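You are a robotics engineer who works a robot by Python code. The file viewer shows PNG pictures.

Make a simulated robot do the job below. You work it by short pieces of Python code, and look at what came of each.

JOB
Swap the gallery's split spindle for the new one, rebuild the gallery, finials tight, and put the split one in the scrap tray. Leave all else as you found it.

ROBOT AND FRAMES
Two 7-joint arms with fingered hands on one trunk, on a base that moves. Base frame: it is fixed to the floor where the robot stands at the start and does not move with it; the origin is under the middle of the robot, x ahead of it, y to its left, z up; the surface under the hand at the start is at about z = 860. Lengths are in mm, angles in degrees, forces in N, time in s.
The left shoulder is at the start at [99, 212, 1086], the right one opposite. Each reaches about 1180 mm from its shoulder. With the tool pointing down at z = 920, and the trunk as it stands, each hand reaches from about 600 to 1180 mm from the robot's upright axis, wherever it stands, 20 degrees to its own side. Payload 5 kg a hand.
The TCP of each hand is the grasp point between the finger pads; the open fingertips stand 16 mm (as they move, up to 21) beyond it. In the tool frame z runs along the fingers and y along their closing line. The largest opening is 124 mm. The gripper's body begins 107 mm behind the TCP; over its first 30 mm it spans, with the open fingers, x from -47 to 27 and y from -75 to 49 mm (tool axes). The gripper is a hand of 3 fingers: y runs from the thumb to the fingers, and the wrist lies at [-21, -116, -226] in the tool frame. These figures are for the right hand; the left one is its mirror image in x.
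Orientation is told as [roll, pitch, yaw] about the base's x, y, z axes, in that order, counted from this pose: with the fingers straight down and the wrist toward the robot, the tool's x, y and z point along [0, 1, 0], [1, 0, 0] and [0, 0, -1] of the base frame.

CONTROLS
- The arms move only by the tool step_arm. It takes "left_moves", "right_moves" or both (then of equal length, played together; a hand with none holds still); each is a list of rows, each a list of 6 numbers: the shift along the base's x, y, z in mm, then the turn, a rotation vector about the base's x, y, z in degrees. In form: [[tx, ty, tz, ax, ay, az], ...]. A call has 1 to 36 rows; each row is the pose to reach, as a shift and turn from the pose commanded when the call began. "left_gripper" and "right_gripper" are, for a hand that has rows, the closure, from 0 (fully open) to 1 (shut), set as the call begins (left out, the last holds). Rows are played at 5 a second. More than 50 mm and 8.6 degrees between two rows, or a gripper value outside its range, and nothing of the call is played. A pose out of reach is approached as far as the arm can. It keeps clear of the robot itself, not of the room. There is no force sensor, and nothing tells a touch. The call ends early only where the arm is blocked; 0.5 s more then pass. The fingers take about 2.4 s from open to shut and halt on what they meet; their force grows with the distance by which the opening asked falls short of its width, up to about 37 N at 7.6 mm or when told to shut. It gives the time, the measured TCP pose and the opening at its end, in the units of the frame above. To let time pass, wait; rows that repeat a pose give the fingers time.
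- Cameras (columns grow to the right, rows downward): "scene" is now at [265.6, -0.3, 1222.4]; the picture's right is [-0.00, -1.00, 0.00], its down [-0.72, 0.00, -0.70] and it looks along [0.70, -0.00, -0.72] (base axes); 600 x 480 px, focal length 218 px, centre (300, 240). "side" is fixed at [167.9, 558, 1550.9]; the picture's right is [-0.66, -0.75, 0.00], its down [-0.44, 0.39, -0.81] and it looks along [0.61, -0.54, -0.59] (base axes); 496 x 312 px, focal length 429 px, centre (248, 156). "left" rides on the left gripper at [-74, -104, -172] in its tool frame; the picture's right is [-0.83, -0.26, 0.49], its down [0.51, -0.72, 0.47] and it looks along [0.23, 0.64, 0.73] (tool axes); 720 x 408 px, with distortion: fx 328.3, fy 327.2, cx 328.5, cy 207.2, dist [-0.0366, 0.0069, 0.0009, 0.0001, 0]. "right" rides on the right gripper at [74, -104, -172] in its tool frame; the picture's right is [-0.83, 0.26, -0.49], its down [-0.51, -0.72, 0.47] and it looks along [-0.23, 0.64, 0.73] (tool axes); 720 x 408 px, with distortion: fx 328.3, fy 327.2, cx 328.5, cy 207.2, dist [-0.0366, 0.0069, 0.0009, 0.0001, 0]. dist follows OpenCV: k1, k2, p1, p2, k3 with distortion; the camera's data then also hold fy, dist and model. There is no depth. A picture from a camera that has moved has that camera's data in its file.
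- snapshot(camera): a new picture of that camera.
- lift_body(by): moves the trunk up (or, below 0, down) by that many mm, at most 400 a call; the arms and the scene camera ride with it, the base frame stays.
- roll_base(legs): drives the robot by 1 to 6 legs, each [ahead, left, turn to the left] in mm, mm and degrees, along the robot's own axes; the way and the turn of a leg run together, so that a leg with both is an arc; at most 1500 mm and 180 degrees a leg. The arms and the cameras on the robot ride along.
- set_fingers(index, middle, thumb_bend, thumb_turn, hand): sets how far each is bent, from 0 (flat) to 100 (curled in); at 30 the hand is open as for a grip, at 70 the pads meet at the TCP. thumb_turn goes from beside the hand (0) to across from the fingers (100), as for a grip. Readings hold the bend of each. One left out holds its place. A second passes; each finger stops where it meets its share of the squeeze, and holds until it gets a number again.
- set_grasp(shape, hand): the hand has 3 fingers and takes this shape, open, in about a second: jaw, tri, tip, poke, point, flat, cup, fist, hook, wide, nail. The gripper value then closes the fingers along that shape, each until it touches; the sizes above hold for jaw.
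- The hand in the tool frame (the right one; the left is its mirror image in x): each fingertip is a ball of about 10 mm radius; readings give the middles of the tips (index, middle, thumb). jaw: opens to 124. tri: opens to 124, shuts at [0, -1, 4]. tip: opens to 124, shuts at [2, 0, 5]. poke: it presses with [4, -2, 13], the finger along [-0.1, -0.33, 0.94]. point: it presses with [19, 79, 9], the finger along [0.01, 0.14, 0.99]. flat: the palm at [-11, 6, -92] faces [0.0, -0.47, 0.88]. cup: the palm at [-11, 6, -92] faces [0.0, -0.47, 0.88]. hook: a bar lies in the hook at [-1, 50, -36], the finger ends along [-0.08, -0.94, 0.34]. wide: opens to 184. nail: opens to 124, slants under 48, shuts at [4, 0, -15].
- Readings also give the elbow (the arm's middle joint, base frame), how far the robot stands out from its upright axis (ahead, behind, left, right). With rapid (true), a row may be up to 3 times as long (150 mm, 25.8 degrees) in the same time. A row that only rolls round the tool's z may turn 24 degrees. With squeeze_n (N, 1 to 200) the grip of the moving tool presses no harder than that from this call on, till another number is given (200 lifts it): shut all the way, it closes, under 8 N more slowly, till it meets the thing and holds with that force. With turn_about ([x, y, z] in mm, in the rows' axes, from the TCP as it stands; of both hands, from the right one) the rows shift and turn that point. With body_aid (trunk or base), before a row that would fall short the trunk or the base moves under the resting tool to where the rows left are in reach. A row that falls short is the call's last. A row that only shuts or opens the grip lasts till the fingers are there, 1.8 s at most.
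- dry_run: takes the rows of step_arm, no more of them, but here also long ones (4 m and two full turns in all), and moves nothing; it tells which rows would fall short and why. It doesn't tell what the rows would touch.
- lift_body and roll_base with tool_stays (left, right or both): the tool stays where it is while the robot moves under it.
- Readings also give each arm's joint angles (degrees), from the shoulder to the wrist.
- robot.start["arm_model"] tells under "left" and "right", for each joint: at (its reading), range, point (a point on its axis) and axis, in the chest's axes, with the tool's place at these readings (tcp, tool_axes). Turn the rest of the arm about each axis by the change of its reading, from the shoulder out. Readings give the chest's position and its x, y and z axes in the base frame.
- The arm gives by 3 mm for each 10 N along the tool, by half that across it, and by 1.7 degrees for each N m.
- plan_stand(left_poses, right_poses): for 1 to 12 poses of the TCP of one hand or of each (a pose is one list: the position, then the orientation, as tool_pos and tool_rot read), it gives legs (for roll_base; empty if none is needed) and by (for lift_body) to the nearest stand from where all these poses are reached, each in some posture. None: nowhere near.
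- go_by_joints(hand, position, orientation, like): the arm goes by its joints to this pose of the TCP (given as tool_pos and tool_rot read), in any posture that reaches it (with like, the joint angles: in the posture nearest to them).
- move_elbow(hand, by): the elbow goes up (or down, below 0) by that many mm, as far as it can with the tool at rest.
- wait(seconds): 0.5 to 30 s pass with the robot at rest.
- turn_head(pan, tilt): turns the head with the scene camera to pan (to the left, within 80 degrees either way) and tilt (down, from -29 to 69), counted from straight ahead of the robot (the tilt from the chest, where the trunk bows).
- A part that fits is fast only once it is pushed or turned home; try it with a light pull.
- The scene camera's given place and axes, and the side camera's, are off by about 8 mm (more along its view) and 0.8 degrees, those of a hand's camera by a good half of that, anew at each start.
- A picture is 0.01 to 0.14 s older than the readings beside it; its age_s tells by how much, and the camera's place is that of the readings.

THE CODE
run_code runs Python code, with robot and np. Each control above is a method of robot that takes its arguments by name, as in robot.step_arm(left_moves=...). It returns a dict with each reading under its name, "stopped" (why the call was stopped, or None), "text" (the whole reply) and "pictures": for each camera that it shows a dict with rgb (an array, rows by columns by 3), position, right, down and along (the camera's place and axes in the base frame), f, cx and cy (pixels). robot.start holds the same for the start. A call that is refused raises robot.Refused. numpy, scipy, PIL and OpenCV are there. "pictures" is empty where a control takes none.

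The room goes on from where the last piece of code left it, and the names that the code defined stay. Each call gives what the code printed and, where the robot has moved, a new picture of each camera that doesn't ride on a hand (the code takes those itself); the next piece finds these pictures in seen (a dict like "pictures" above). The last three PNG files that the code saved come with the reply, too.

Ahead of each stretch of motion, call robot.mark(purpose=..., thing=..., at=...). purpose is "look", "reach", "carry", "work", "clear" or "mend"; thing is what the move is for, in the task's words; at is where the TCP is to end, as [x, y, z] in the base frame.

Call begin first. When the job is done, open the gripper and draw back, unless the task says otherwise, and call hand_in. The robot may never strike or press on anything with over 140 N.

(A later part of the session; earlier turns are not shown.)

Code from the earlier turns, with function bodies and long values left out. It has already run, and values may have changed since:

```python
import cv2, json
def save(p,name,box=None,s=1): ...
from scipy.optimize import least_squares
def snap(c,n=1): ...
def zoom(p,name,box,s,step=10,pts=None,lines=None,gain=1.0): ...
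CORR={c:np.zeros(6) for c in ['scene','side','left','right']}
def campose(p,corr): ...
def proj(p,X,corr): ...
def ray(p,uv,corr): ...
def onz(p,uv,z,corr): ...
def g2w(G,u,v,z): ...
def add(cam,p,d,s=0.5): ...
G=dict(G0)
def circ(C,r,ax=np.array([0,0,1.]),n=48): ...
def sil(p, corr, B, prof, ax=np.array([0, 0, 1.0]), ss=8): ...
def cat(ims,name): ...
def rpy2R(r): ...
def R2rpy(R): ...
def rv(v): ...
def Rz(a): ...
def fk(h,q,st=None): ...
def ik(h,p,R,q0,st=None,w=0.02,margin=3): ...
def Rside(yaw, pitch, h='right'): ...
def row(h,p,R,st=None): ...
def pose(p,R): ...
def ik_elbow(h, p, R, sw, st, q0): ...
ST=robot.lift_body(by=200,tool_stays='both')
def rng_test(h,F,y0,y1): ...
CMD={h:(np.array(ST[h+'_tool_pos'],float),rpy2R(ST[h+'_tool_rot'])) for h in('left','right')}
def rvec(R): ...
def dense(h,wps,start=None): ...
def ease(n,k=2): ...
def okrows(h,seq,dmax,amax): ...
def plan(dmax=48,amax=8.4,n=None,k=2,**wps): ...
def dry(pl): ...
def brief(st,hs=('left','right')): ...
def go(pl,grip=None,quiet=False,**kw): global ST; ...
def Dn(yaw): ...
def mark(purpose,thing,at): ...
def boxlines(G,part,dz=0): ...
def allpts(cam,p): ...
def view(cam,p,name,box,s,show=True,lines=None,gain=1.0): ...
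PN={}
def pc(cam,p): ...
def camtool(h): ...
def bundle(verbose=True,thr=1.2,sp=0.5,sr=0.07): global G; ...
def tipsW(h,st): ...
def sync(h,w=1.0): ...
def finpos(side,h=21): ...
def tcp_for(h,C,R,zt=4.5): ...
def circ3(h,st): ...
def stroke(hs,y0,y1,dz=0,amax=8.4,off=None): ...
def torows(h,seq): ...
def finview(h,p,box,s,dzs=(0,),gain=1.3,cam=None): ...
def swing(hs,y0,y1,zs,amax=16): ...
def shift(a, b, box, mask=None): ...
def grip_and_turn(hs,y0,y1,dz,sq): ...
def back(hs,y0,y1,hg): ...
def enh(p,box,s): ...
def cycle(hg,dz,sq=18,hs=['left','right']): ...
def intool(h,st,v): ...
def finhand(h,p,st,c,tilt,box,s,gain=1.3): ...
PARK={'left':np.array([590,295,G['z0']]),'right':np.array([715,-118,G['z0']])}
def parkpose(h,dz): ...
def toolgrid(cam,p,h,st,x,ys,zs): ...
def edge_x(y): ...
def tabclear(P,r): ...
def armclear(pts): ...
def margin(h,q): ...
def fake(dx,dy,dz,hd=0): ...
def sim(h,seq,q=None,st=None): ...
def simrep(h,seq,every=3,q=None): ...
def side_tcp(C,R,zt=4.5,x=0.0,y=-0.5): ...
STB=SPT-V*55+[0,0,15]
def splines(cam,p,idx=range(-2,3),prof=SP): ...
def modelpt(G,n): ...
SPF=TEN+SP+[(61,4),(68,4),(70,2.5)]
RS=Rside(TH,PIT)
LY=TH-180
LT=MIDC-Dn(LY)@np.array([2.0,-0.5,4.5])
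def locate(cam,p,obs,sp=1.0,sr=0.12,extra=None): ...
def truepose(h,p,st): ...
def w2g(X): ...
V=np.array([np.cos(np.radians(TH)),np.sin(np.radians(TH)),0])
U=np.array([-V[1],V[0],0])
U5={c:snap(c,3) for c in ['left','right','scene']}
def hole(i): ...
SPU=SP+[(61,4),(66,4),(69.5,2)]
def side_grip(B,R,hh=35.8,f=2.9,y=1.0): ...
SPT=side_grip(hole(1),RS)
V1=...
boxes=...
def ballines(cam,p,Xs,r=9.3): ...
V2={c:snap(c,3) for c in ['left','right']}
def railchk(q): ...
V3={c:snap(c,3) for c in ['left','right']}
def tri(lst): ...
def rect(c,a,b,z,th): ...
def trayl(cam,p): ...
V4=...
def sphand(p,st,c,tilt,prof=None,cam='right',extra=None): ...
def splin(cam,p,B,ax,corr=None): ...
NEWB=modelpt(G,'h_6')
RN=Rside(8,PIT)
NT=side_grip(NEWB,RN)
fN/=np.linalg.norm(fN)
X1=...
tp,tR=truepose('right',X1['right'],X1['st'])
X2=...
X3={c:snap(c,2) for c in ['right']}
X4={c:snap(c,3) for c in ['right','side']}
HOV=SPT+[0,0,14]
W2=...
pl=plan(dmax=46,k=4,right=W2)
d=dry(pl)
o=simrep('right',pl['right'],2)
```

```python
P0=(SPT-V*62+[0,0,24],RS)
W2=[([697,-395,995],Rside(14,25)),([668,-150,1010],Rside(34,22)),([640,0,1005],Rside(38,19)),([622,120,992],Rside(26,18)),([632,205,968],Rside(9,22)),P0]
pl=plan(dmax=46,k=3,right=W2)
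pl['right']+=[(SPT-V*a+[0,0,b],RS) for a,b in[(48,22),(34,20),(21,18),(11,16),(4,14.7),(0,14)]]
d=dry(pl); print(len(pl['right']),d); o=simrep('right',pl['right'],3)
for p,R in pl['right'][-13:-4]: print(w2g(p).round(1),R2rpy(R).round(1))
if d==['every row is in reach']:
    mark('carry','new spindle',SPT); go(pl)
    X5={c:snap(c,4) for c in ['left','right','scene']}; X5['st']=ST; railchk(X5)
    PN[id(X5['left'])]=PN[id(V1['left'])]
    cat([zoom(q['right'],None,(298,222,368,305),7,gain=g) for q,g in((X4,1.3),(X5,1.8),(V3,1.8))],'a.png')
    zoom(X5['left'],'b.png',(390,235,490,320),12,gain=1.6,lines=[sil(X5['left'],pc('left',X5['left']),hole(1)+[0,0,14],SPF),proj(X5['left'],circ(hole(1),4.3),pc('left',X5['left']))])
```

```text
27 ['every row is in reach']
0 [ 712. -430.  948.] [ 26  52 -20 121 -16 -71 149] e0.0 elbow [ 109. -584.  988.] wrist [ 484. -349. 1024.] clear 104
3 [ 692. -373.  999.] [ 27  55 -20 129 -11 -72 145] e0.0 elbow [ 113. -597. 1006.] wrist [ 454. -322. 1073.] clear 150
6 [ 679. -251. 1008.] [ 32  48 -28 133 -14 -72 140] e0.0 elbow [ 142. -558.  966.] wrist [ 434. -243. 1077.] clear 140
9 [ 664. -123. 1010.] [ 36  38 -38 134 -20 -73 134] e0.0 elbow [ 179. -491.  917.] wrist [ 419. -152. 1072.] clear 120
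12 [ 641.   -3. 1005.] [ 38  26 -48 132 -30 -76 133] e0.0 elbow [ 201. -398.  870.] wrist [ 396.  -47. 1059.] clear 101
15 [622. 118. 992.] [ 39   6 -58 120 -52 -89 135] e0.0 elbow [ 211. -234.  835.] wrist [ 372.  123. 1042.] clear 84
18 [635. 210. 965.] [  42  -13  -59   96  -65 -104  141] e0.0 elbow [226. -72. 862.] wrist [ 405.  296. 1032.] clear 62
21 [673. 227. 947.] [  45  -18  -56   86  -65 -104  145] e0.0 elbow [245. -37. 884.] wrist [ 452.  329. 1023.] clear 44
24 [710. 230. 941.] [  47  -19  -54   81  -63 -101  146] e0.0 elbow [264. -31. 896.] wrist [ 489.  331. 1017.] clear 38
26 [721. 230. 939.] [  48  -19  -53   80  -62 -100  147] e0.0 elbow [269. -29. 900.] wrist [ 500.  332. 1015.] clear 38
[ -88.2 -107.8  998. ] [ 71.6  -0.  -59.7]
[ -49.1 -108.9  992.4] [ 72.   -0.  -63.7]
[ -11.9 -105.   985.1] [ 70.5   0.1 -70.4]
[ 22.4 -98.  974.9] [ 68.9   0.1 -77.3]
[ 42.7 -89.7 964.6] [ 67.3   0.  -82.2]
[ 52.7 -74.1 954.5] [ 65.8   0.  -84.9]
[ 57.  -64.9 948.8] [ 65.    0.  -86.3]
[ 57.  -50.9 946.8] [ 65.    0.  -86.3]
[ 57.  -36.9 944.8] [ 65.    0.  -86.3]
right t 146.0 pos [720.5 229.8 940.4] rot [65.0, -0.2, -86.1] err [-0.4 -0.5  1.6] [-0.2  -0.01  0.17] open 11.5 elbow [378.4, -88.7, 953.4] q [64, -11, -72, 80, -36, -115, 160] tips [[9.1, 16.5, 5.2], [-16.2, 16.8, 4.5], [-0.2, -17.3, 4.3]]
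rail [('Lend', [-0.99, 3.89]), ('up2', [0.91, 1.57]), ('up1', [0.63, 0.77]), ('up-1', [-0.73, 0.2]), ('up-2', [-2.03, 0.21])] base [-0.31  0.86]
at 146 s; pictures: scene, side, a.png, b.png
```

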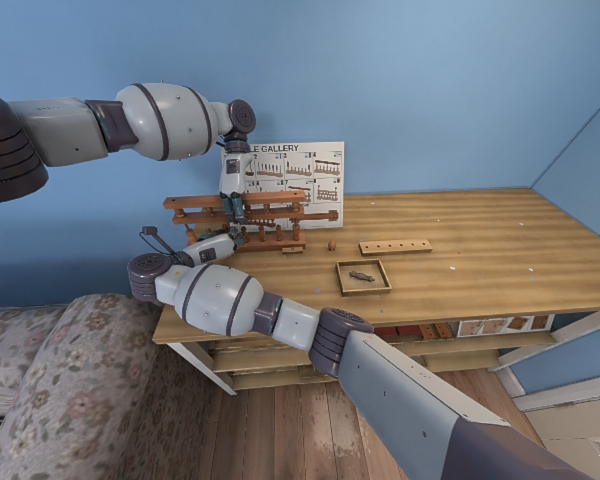

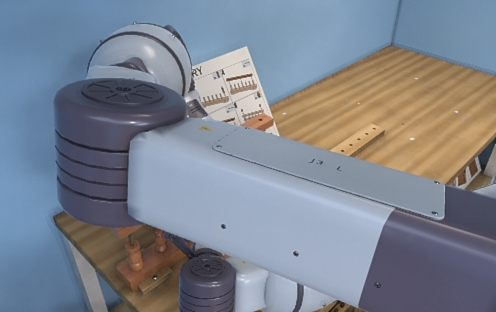

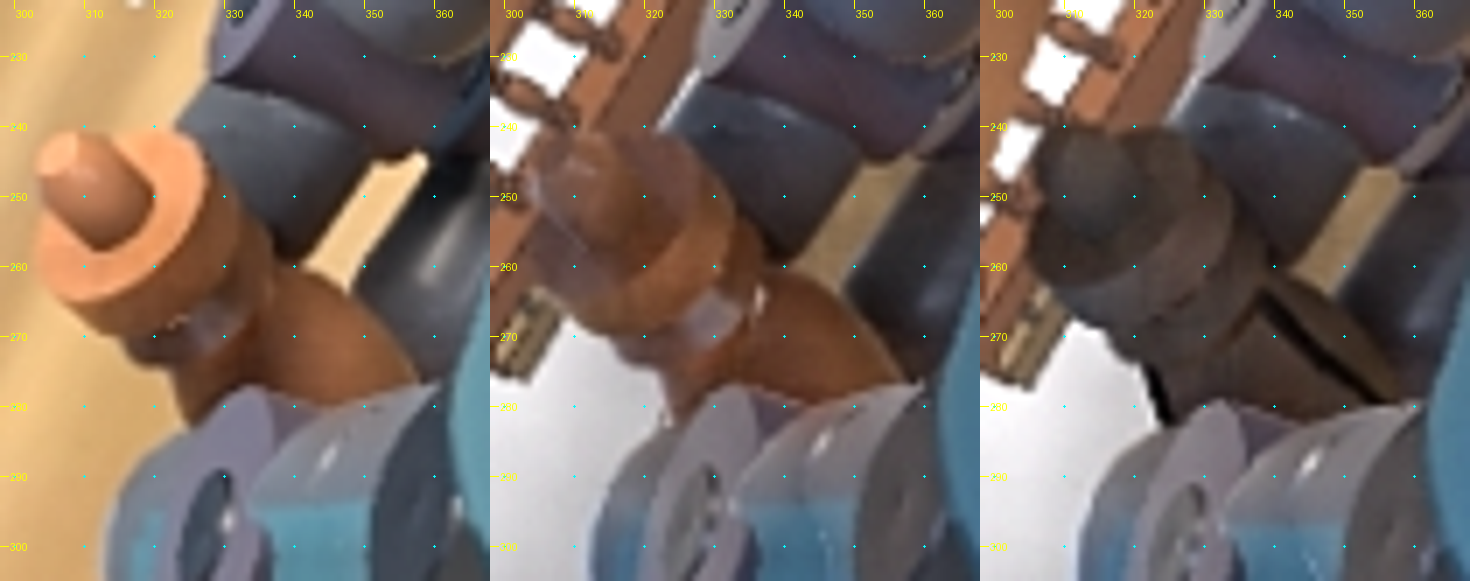

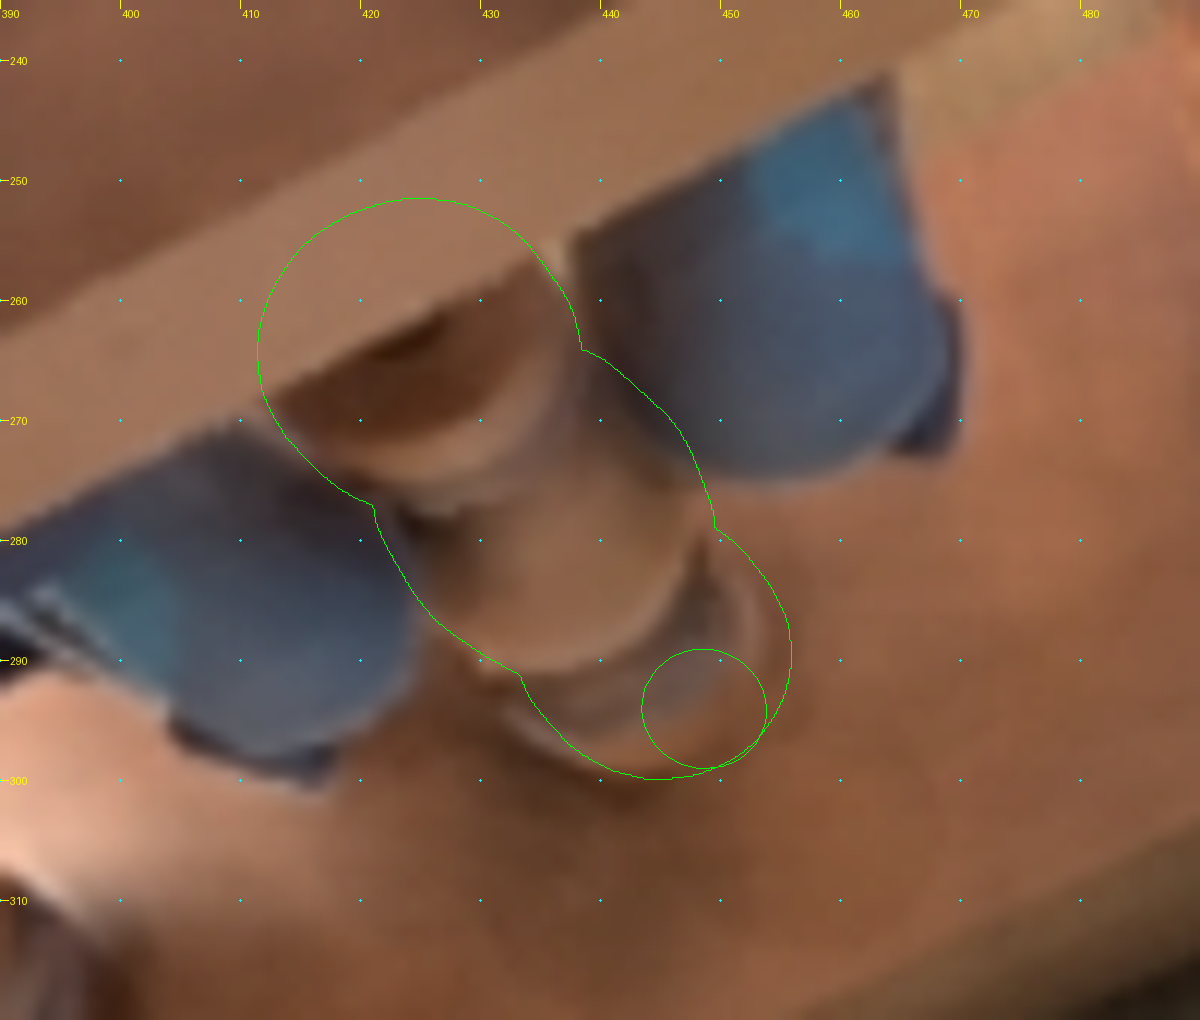

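```python
def relocate_left(q):
    # camera pose fixed by the picture itself: marks of the base and the hole, tracked from V4
    p=dict(V4['left']); p['rgb']=q['left']['rgb']
    s=shift(V4['left'],q['left'],(530,215,645,312)); s2=shift(V4['left'],q['left'],(492,244,522,270)); s3=shift(V4['left'],q['left'],(368,308,400,330))
    s0=shift(V1['left'],V4['left'],(530,215,645,312)); print('shifts',s,s2,s3)
    o={k:np.array(v)+s0+s for k,v in {'base_BLt':(640.7,229.4),'bscrew_L':(589.3,275.7),'screw_L':(530,209.7),'bcleat_L_BL':(644.5,265),'bcleat_L_BR':(553,308.5)}.items()}
    locate('left',p,o,sp=1.5,sr=0.3)
    d=np.array([446,290.2])+(s+s2+s3)/3-proj(p,hole(1),pc('left',p))[0]; print('hole offset',d.round(2))
    p['cx']=p['cx']+d[0]; p['cy']=p['cy']+d[1]; return p
LP=relocate_left(X5)
def spose(du,dv,dz,tu=0,tv=0):
    ax=np.array([0,0,1.])+np.tan(np.radians(tu))*U+np.tan(np.radians(tv))*V; ax/=np.linalg.norm(ax)
    return hole(1)+du*U+dv*V+[0,0,dz],ax
def ringl(cam,p,B,ax,rings=((0,8.8),(4,8.8),(11.5,7.5),(28,9.6),(49.5,7.5),(57,8.8),(61,8.8))):
    return [proj(p,circ(B+h*ax,r,ax),pc(cam,p)) for h,r in rings]
B,ax=spose(-0.7,2.6,14,1.5,-0.5)
cat([zoom(LP,None,(405,250,462,305),12,gain=1.7),zoom(LP,None,(405,250,462,305),12,gain=1.7,lines=ringl('left',LP,B,ax))],'a.png')
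view('right',X5['right'],'b.png',(250,160,400,408),5,lines=splines('right',X5['right'],[-1,0,2],SPU)+[sil(X5['right'],CORR['right'],B,SPF,ax)],gain=1.7)
```

```text
shifts [0.13 0.58] [-1.07  0.7 ] [ 0.32 -0.16]
res [[0.4, -0.3], [-0.3, 0.3], [0.2, 0.7], [-0.6, 0.3], [0.6, -1.1]]
hole offset [-0.61  0.29]
b.png right {}
at 146 s; pictures: a.png, b.png
```

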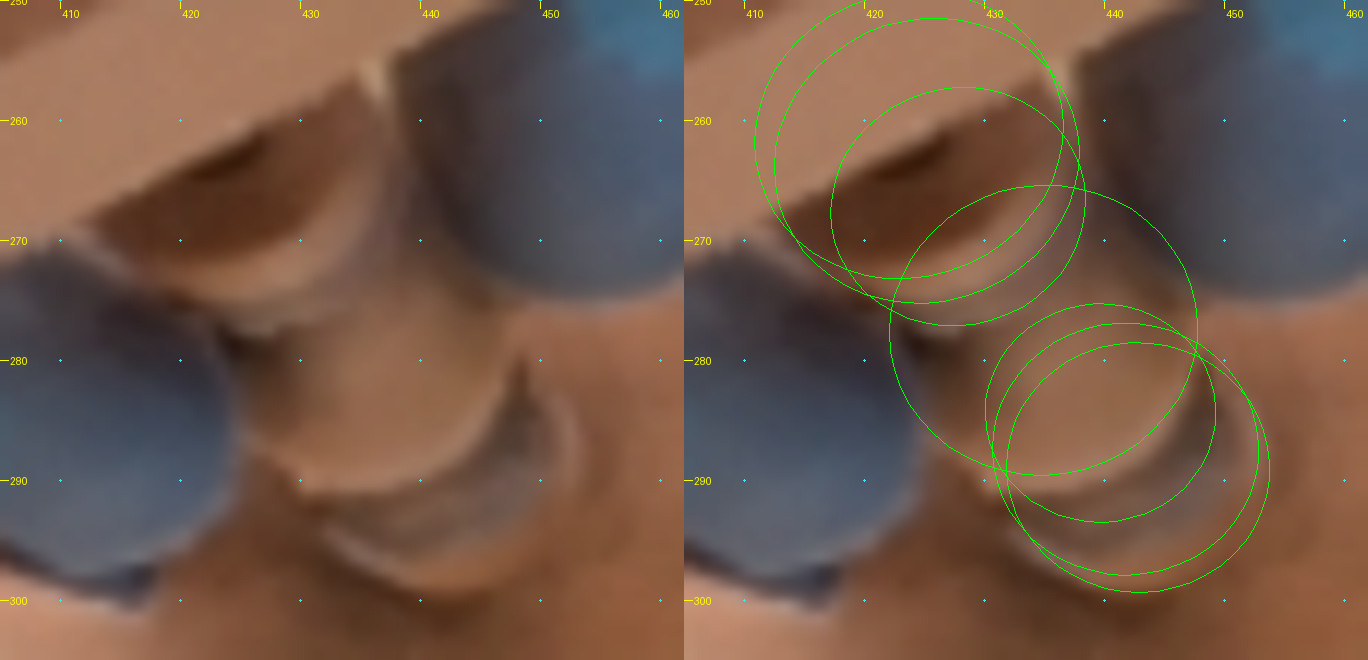

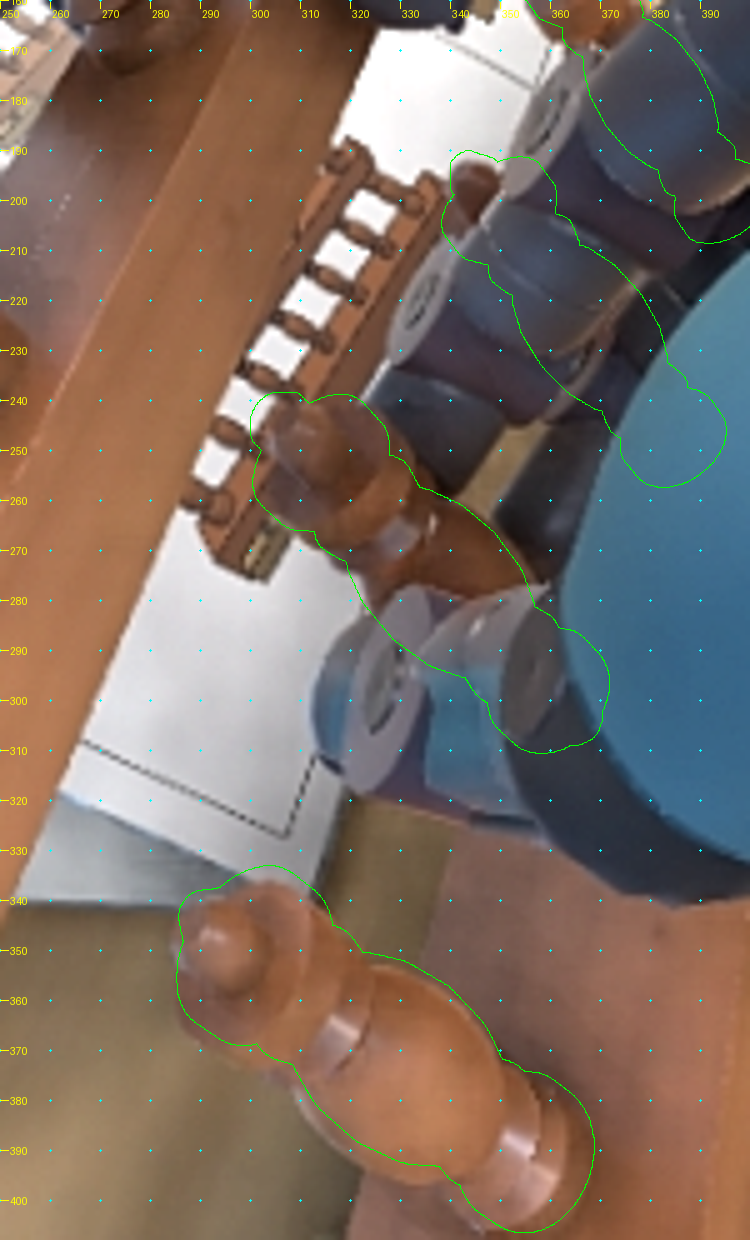

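```python
def track(a,b,box,rng=14):
    A=a['rgb'][box[1]:box[3],box[0]:box[2]]; x0=max(box[0]-rng,0); y0=max(box[1]-rng,0); Bq=b['rgb'][y0:box[3]+rng,x0:box[2]+rng]
    r=cv2.matchTemplate(Bq,A,cv2.TM_CCOEFF_NORMED); _,m,_,l=cv2.minMaxLoc(r); d=np.array([l[0]+x0-box[0],l[1]+y0-box[1]])
    b2=dict(rgb=np.roll(b['rgb'],(-d[1],-d[0]),(0,1))); return (d+shift(a,b2,box)).round(2),round(m,2)
feat={'nb top':((268,322,312,362),hole(2)+[0,0,62]),'nb bulge':((296,345,356,392),hole(2)+[0,0,25]),'post':((366,70,408,128),g2w(G,-G['Lr'],0,925)),'finial':((424,56,456,96),np.r_[PARK['right'][:2],880]),'blue':((590,46,612,62),modelpt(G,'sp_blue')),'rack':((432,20,476,58),modelpt(G,'h_1'))}
def handmove(qa,qb):
    Xs=[];ds=[]
    for n,(b,X) in feat.items():
        d,m=track(qa['right'],qb['right'],b,22); print('  ',n,d,m)
        if m>0.8: Xs.append(X); ds.append(d)
    Xs=np.array(Xs); ds=np.array(ds); p=qa['right']; u0=proj(p,Xs,CORR['right'])
    s=least_squares(lambda d: np.r_[((proj(p,Xs,CORR['right']+d)-u0-ds)/0.3).ravel(),d[3:]/0.15],np.zeros(6))
    C,R=campose(p,CORR['right']); T=np.array(qa['st']['right_tool_pos']); dT=R@s.x[:3]+np.cross(np.radians(R@s.x[3:]),T-C)
    print('TCP moved (u,v,z)',np.array([dT@U,dT@V,dT[2]]).round(2),'rot',(R@s.x[3:]).round(2),'res',(s.fun[:-3]*0.3).round(1))
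handmove(V2,V3); handmove(V2,X5); handmove(V2,V1)
L2=relocate_left(V2); L3=relocate_left(V3)
cat([zoom(L2,None,(405,245,462,305),9,gain=1.9,lines=ringl('left',L2,*spose(0,0,0))),zoom(L3,None,(405,245,462,305),9,gain=1.9,lines=ringl('left',L3,*spose(0,0,17))),zoom(LP,None,(405,245,462,305),9,gain=1.7,lines=ringl('left',LP,*spose(0,0,14)))],'a.png')
```

```text
nb top [19.36 13.33] 0.66
   nb bulge [14.62 10.3 ] 0.79
   post [ 8.23 13.36] 0.86
   finial [4.48 9.42] 0.96
   blue [ 2.34 14.34] 0.98
   rack [3.87 9.25] 0.98
TCP moved (u,v,z) [ 1.03  0.97 19.57] rot [ 0.36 -0.08 -0.11] res [-0.4 -0.7  0.5  0.8 -0.   0.1 -0.1 -0.1]
   nb top [13.54 12.34] 0.66
   nb bulge [11.11 10.19] 0.85
   post [ 6.72 10.62] 0.93
   finial [4.97 7.62] 0.97
   blue [ 4.19 11.71] 0.99
   rack [4.67 7.4 ] 0.97
TCP moved (u,v,z) [-0.63 -0.28 13.19] rot [-0.06 -0.13  0.36] res [ 0.2  0.1 -0.5 -0.7  0.1  0.6 -0.1  0.1  0.1 -0.1]
   nb top [2.51 0.41] 0.92
   nb bulge [2.71 0.57] 0.94
   post [ 1.52 -0.75] 0.98
   finial [ 1.34 -0.69] 0.98
   blue [ 2.65 -1.59] 0.99
   rack [ 1.23 -0.71] 0.98
TCP moved (u,v,z) [-0.32  2.22 -0.33] rot [-0.   -0.1  -0.04] res [ 0.  -0.  -0.   0.   0.  -0.1  0.  -0.1 -0.   0.1 -0.  -0. ]
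shifts [ 0.25 -0.24] [-0.76 -0.21] [ 0.21 -0.48]
res [[0.4, -0.3], [-0.3, 0.3], [0.2, 0.8], [-0.6, 0.3], [0.5, -1.1]]
hole offset [-0.61  0.34]
shifts [ 0.24 -0.28] [-0.99 -0.11] [ 0.26 -0.42]
res [[0.4, -0.3], [-0.3, 0.3], [0.2, 0.8], [-0.6, 0.3], [0.5, -1.1]]
hole offset [-0.67  0.42]
at 146 s; pictures: a.png
```

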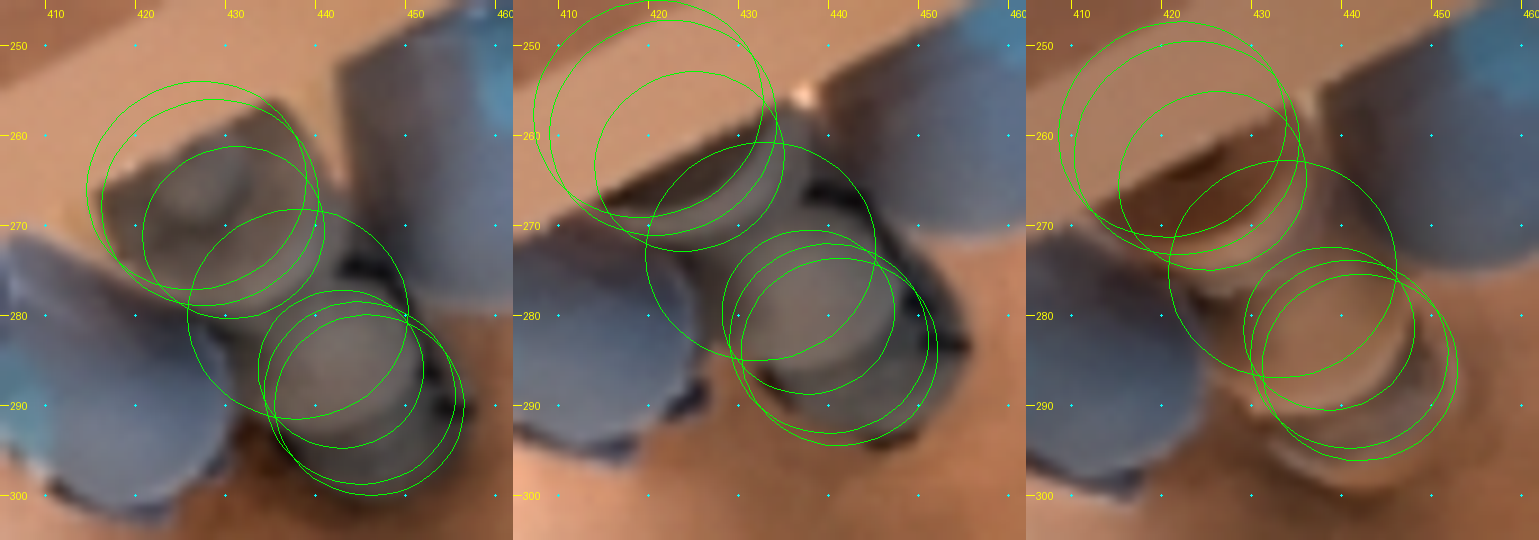

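```python
COR=0.7*U-2.1*V
go(dict(right=[(SPT+COR+[0,0,d],RS) for d in(13.5,12,10,8,6.5)]))
X6={c:snap(c,4) for c in ['left','right']}; X6['st']=ST
L6=relocate_left(X6); print('in hand',shift(X5['right'],X6['right'],(304,240,352,276)))
cat([zoom(L6,None,(405,250,462,305),12,gain=1.7),zoom(L6,None,(405,250,462,305),12,gain=1.7,lines=ringl('left',L6,*spose(0,0,5.5)))],'a.png')
cat([zoom(q['right'],None,(298,222,368,305),7,gain=1.8) for q in(X5,X6)],'b.png')
```

```text
right t 147.4 pos [718.6 229.6 932.2] rot [65.0, -0.2, -86.1] err [-0.1 -1.3  0.9] [-0.2  -0.01  0.17] open 11.5 elbow [375.6, -90.4, 949.5] q [64, -10, -72, 80, -36, -115, 161] tips [[9.1, 16.5, 5.2], [-16.2, 16.8, 4.5], [-0.2, -17.3, 4.3]]
shifts [0.41 0.75] [-0.68  0.81] [ 0.52 -0.17]
res [[0.4, -0.3], [-0.3, 0.3], [0.1, 0.7], [-0.6, 0.3], [0.5, -1.1]]
hole offset [-0.55  0.24]
in hand [0.03 0.28]
at 147 s; pictures: scene, side, a.png, b.png
```

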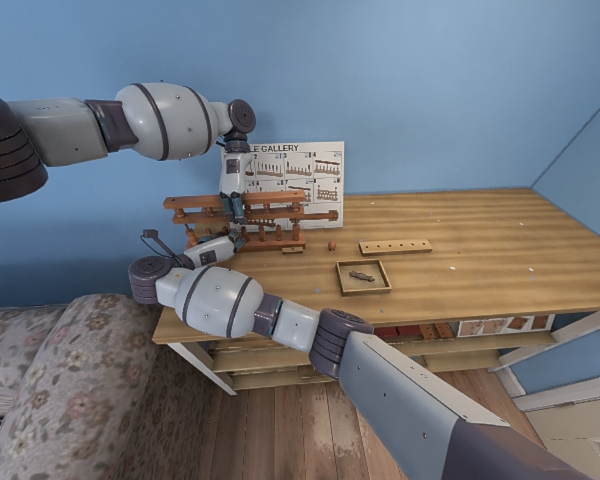

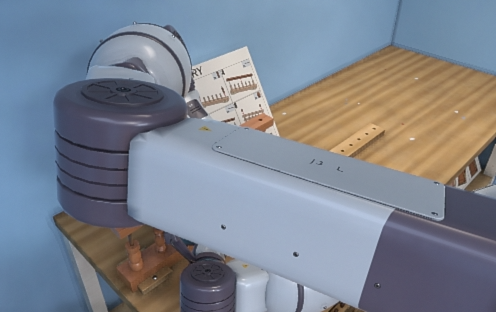

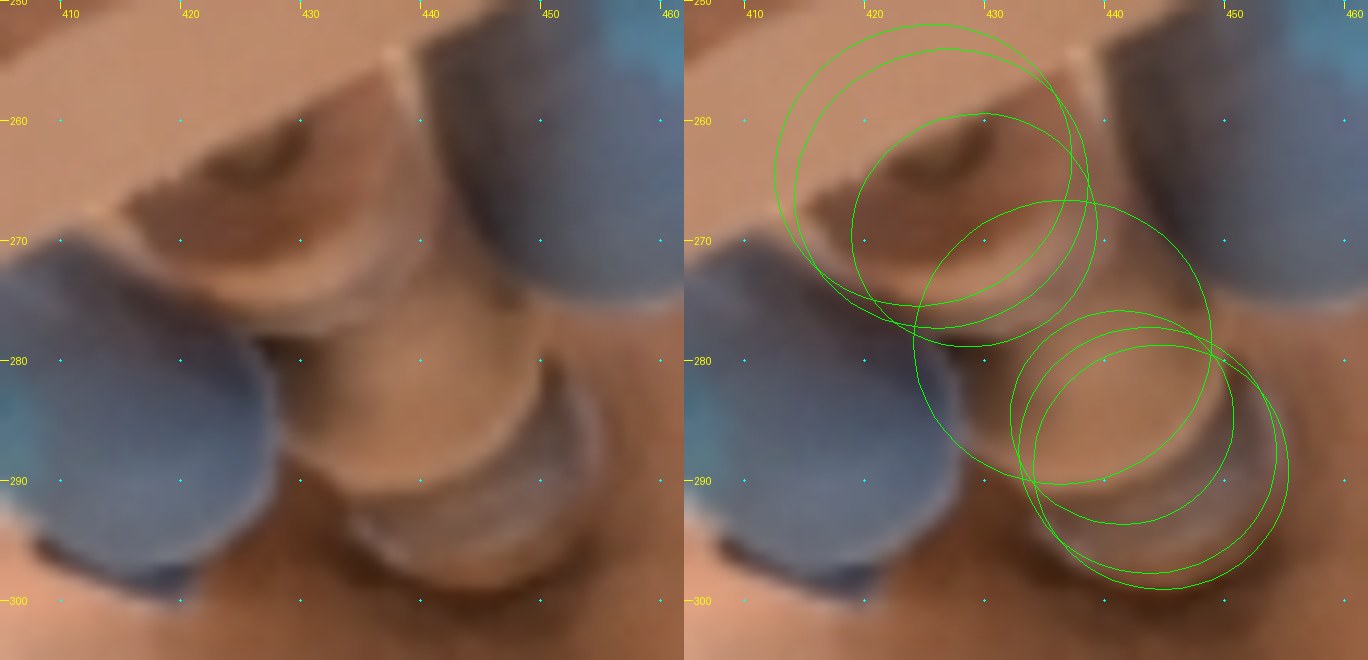

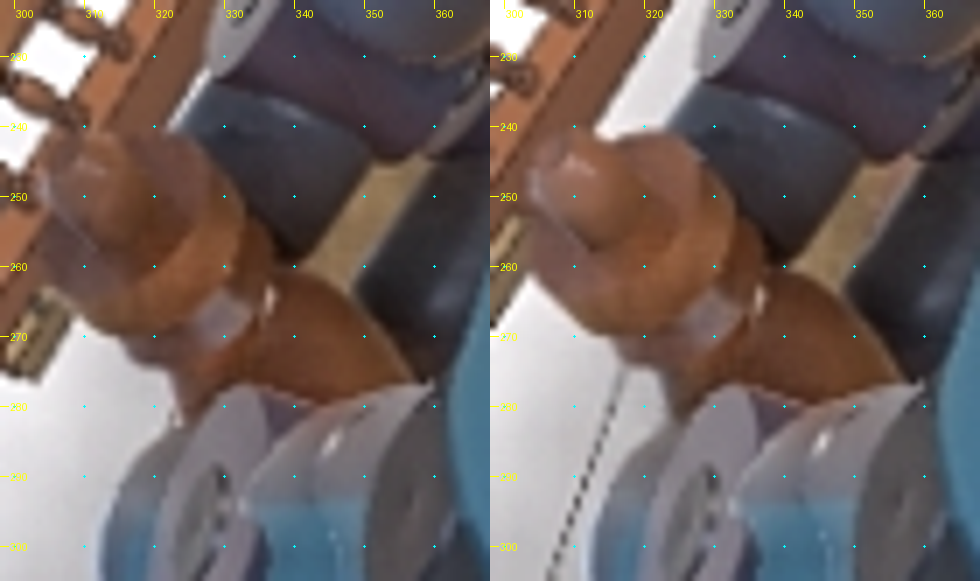

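```python
mark('work','new spindle',SPT)
go(dict(right=[(SPT+COR+k*(0.9*V-0.7*U)+[0,0,d],RS) for k,d in((0.3,4.5),(0.6,2.5),(1,0.5),(1,-1.2))]))
X7={c:snap(c,4) for c in ['left','right']}; X7['st']=ST
L7=relocate_left(X7); print('in hand',shift(X5['right'],X7['right'],(304,240,352,276)))
cat([zoom(L7,None,(405,250,462,305),12,gain=1.7,lines=ringl('left',L7,*spose(0,0,0))),zoom(L2,None,(405,250,462,305),12,gain=1.9,lines=ringl('left',L2,*spose(0,0,0)))],'a.png')
cat([zoom(q['right'],None,(265,222,375,408),4,gain=1.8) for q in(X6,X7,V2)],'b.png')
```

```text
right t 148.4 pos [719.9 229.3 925. ] rot [65.3, 0.0, -86.1] err [ 0.2 -0.9  1.4] [ 0.02 -0.3   0.17] open 11.6 elbow [379.1, -91.0, 955.1] q [65, -10, -74, 79, -34, -115, 163] tips [[9.1, 16.5, 5.2], [-16.2, 16.8, 4.5], [1.7, -17.9, 4.1]]
shifts [0.43 0.78] [-0.63  0.68] [ 0.48 -0.23]
res [[0.4, -0.3], [-0.3, 0.3], [0.1, 0.6], [-0.6, 0.3], [0.5, -1.1]]
hole offset [-0.56  0.16]
in hand [-0.38  0.04]
at 148 s; pictures: scene, side, a.png, b.png
```

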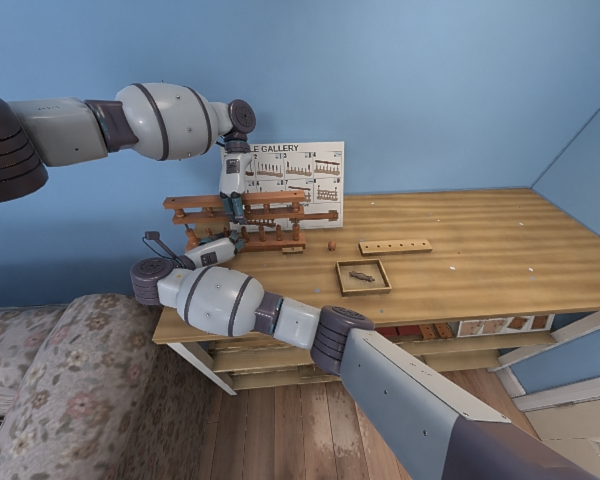

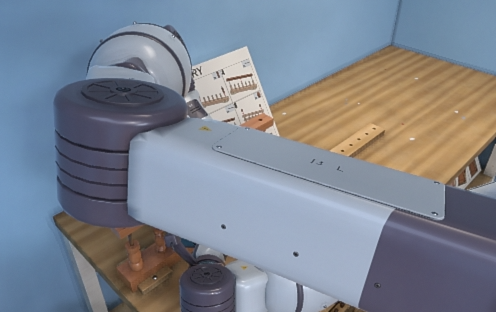

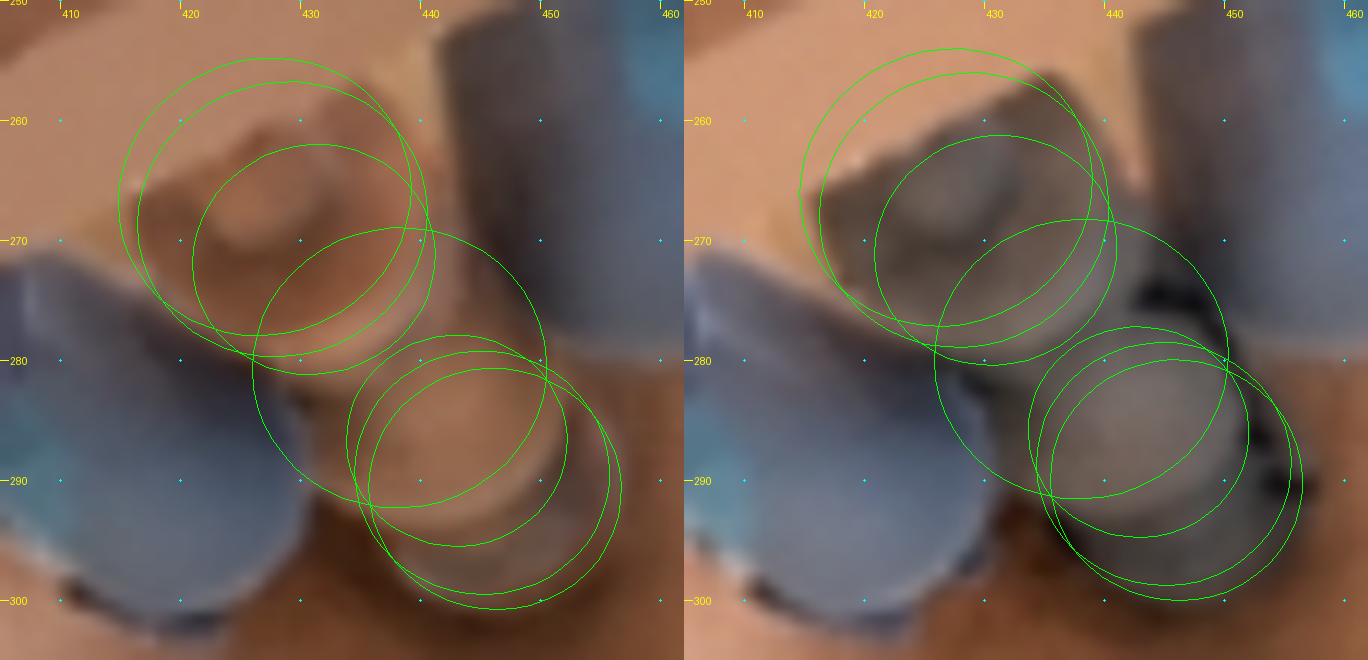

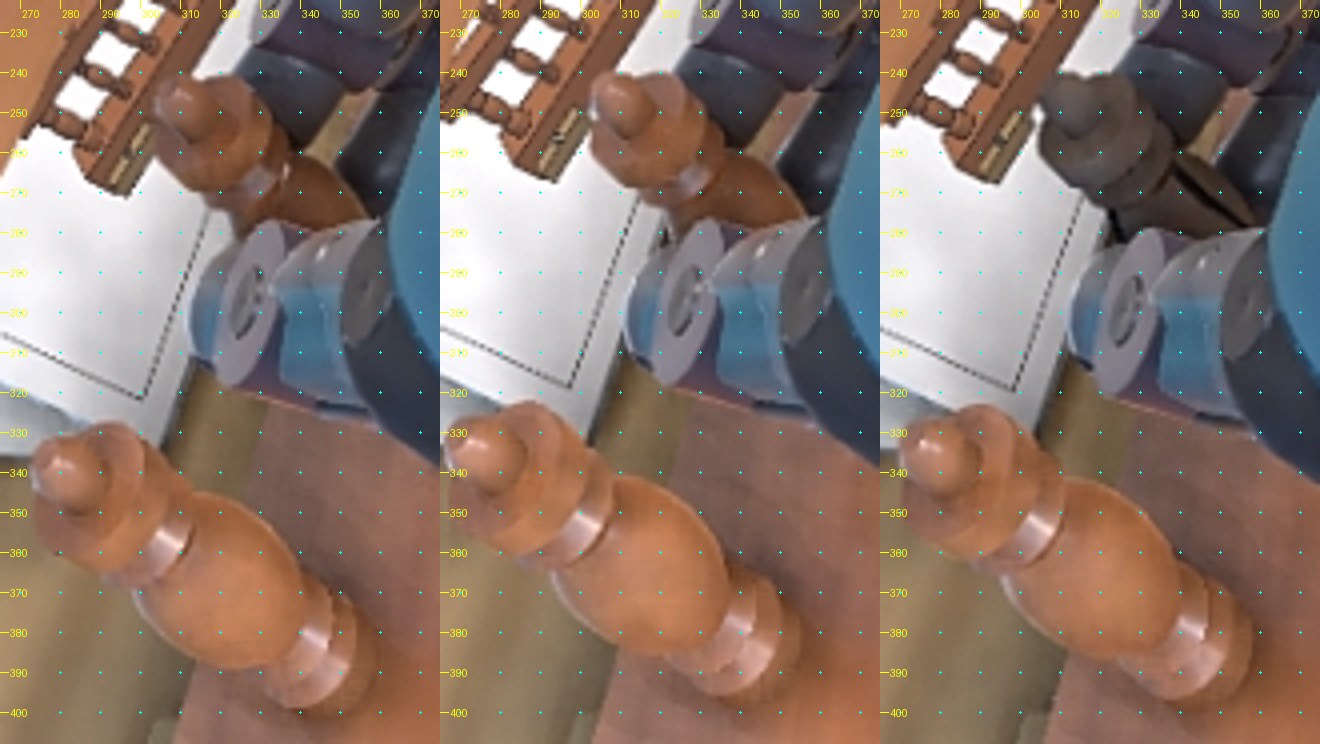

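```python
c0=CMD['right'][0]
mark('clear','new spindle',STB)
go(dict(right=[(c0,RS)]*2),grip=dict(right=0.785),quiet=True); print(ST['right_opening'])
if ST['right_opening']>23:
    go(dict(right=[(c0-V*a+[0,0,b],RS) for a,b in[(4,0.5),(12,1.5),(24,4),(38,9),(49,13),(55,16)]]))
X8={c:snap(c,4) for c in ['left','right']}; X8['st']=ST; railchk(X8)
cat([zoom(q['right'],None,(205,120,365,408),4,gain=1.5) for q in(U5,X8)],'a.png')
L8=relocate_left(X8)
zoom(L8,'b.png',(340,210,530,340),7,gain=1.5,lines=splines('left',L8,[0,1,2],SPU))
```

```text
27.9
right t 151.5 pos [663.6 227.5 940.2] rot [65.0, -0.1, -86.0] err [-1.2  0.9  0.6] [-0.1  -0.01  0.27] open 27.6 elbow [316.4, -82.2, 908.6] q [55, -12, -68, 87, -49, -115, 153] tips [[8.8, 22.5, 5.4], [-15.1, 22.9, 4.4], [0.4, -23.9, 3.5]]
rail [('Lend', [0.02, 4.27]), ('up2', [1.73, 2.12]), ('up1', [1.22, 1.37]), ('up-1', [0.29, 0.41]), ('up-2', [-1.64, 0.44])] base [0.07 1.01]
shifts [0.49 0.72] [0.03 0.5 ] [ 0.52 -0.03]
res [[0.4, -0.3], [-0.3, 0.3], [0.1, 0.7], [-0.6, 0.3], [0.5, -1.1]]
hole offset [-0.35  0.2 ]
at 152 s; pictures: scene, side, a.png, b.png
```

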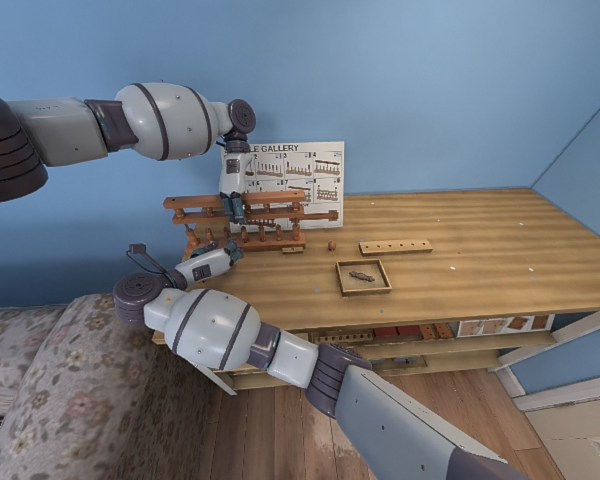

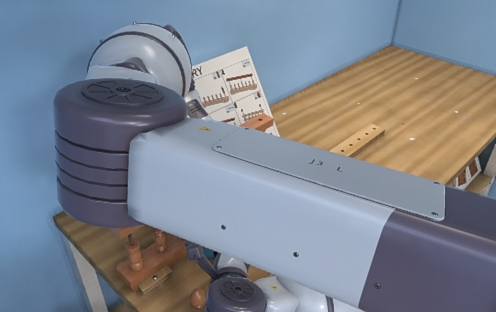

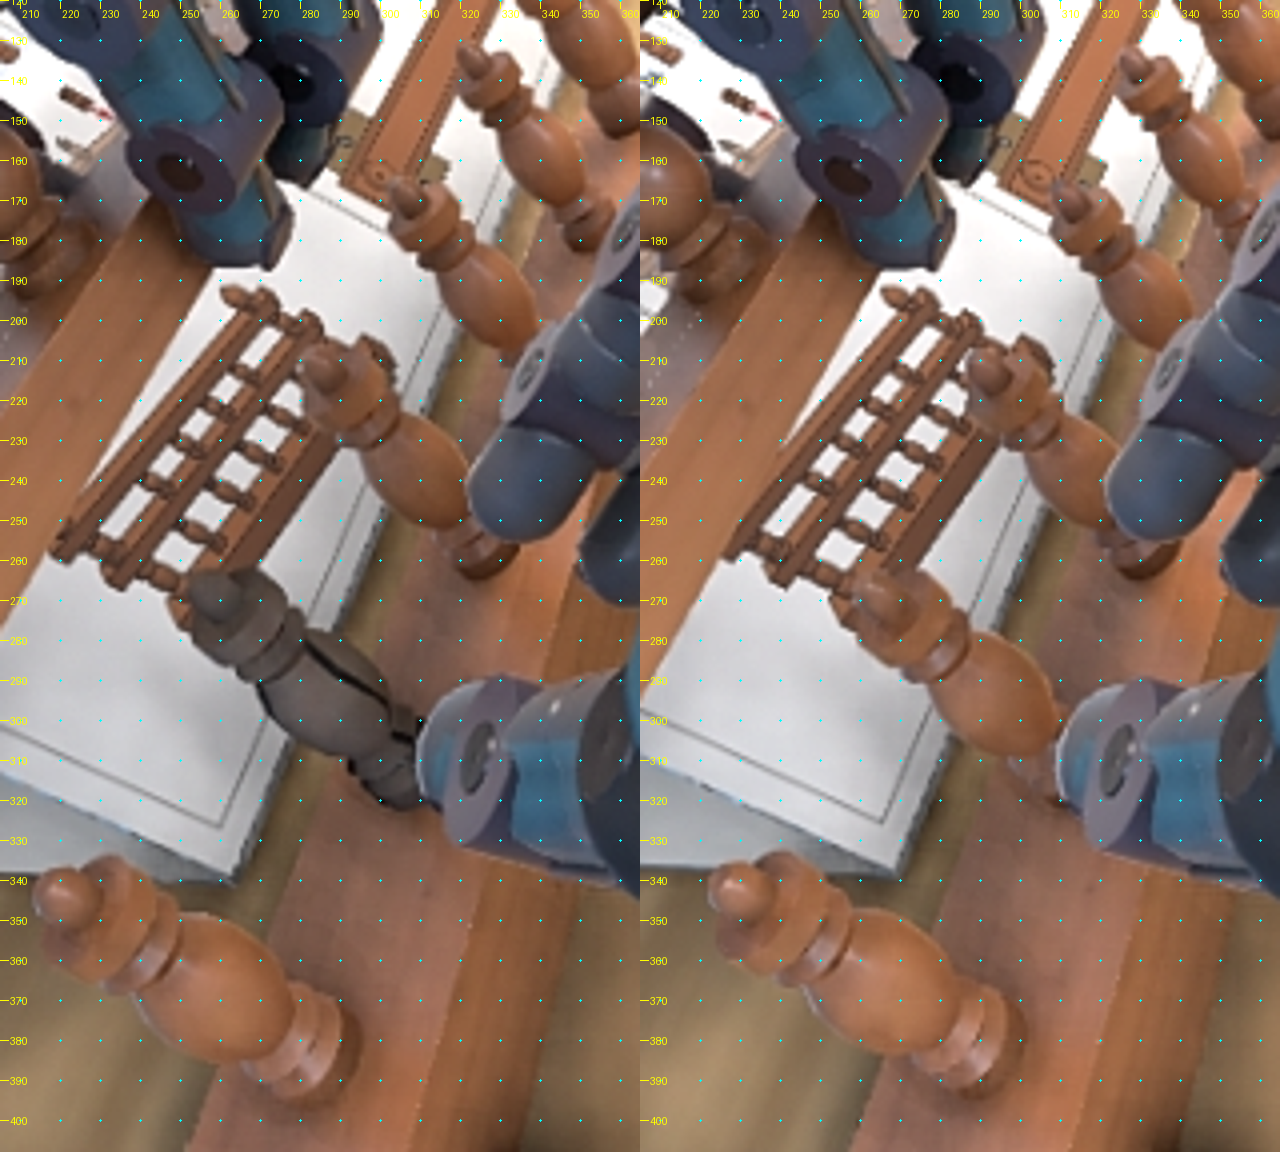

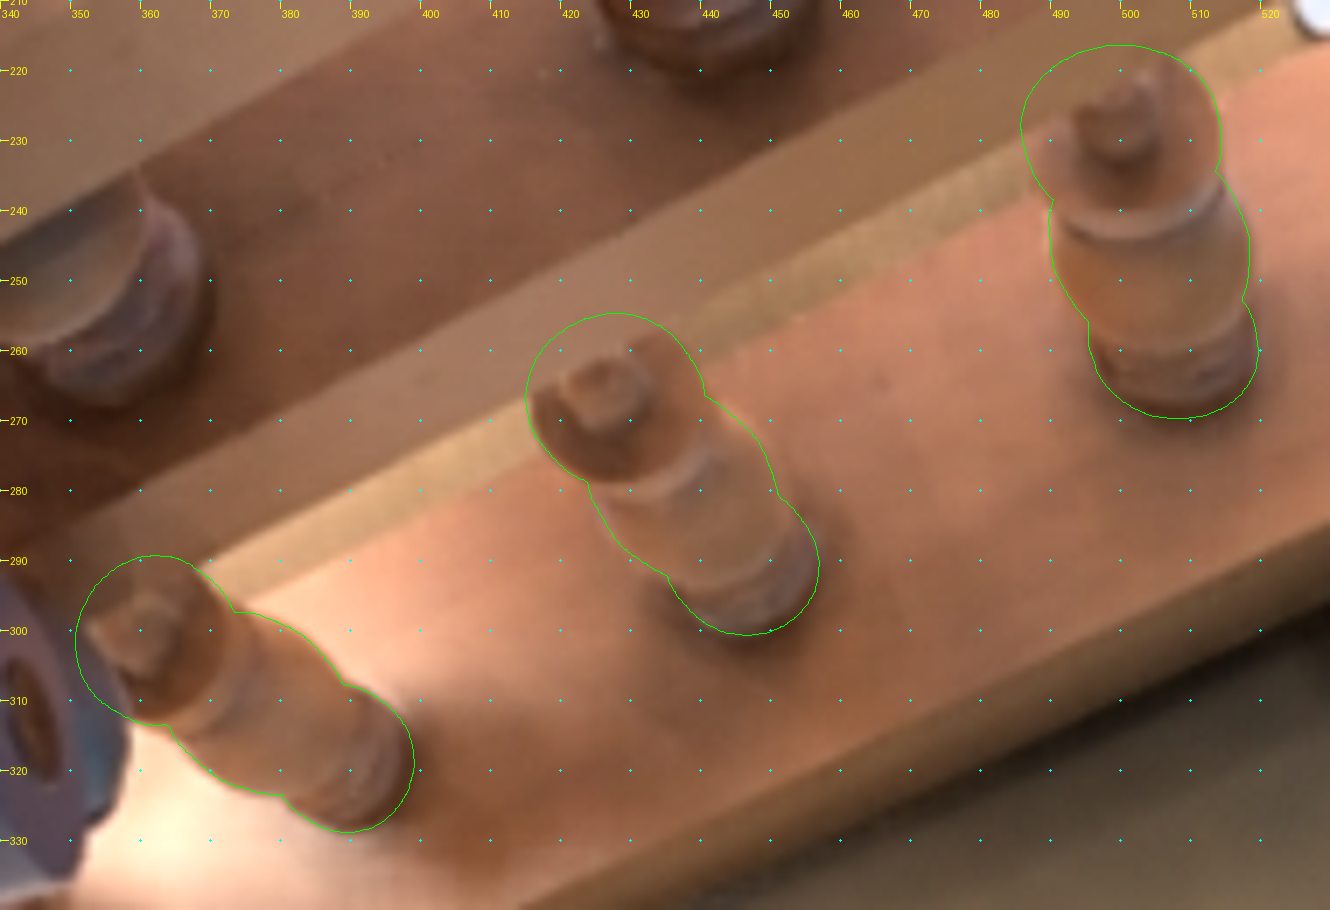

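```python
def RL(a): return rv(V*a)@Dn(LY)
mark('carry','mid rail with the upper tier',LT)
go(dict(left=[(LT+[0,0,d],RL(a)) for d,a in((43,0.2),(39,0.4),(35,0.6),(32,0.6),(29,0.6),(26,0.6),(23,0.6),(20,0.6),(17,0.6))]))
Y1={c:snap(c,3) for c in ['left','right','scene']}; Y1['st']=ST
print([(nm,shift(X8['left'],Y1['left'],b).tolist()) for nm,b in boxes])
save(Y1['left'],'a.png',None,2); save(Y1['right'],'b.png',None,2)
```

```text
left t 153.6 pos [728.  175.3 981.3] rot [-0.4, -0.1, -176.2] err [ 1.2 -0.3  3.5] [-0.21  0.09  0.07] open 23.0 elbow [493.1, 413.8, 1300.7] q [116, 29, -107, 70, 123, -104, -136] tips [[-9.1, 20.8, 4.9], [15.5, 22.1, 4.6], [0.6, -24.6, 2.8]]
[('Lend', [0.94, -3.39]), ('tophole', [-0.96, -3.91]), ('up2', [-1.36, -0.55]), ('up1', [-0.86, -0.09]), ('up-1', [0.7, 0.45]), ('up-2', [3.16, -0.62])]
at 154 s; pictures: scene, side, a.png, b.png
```

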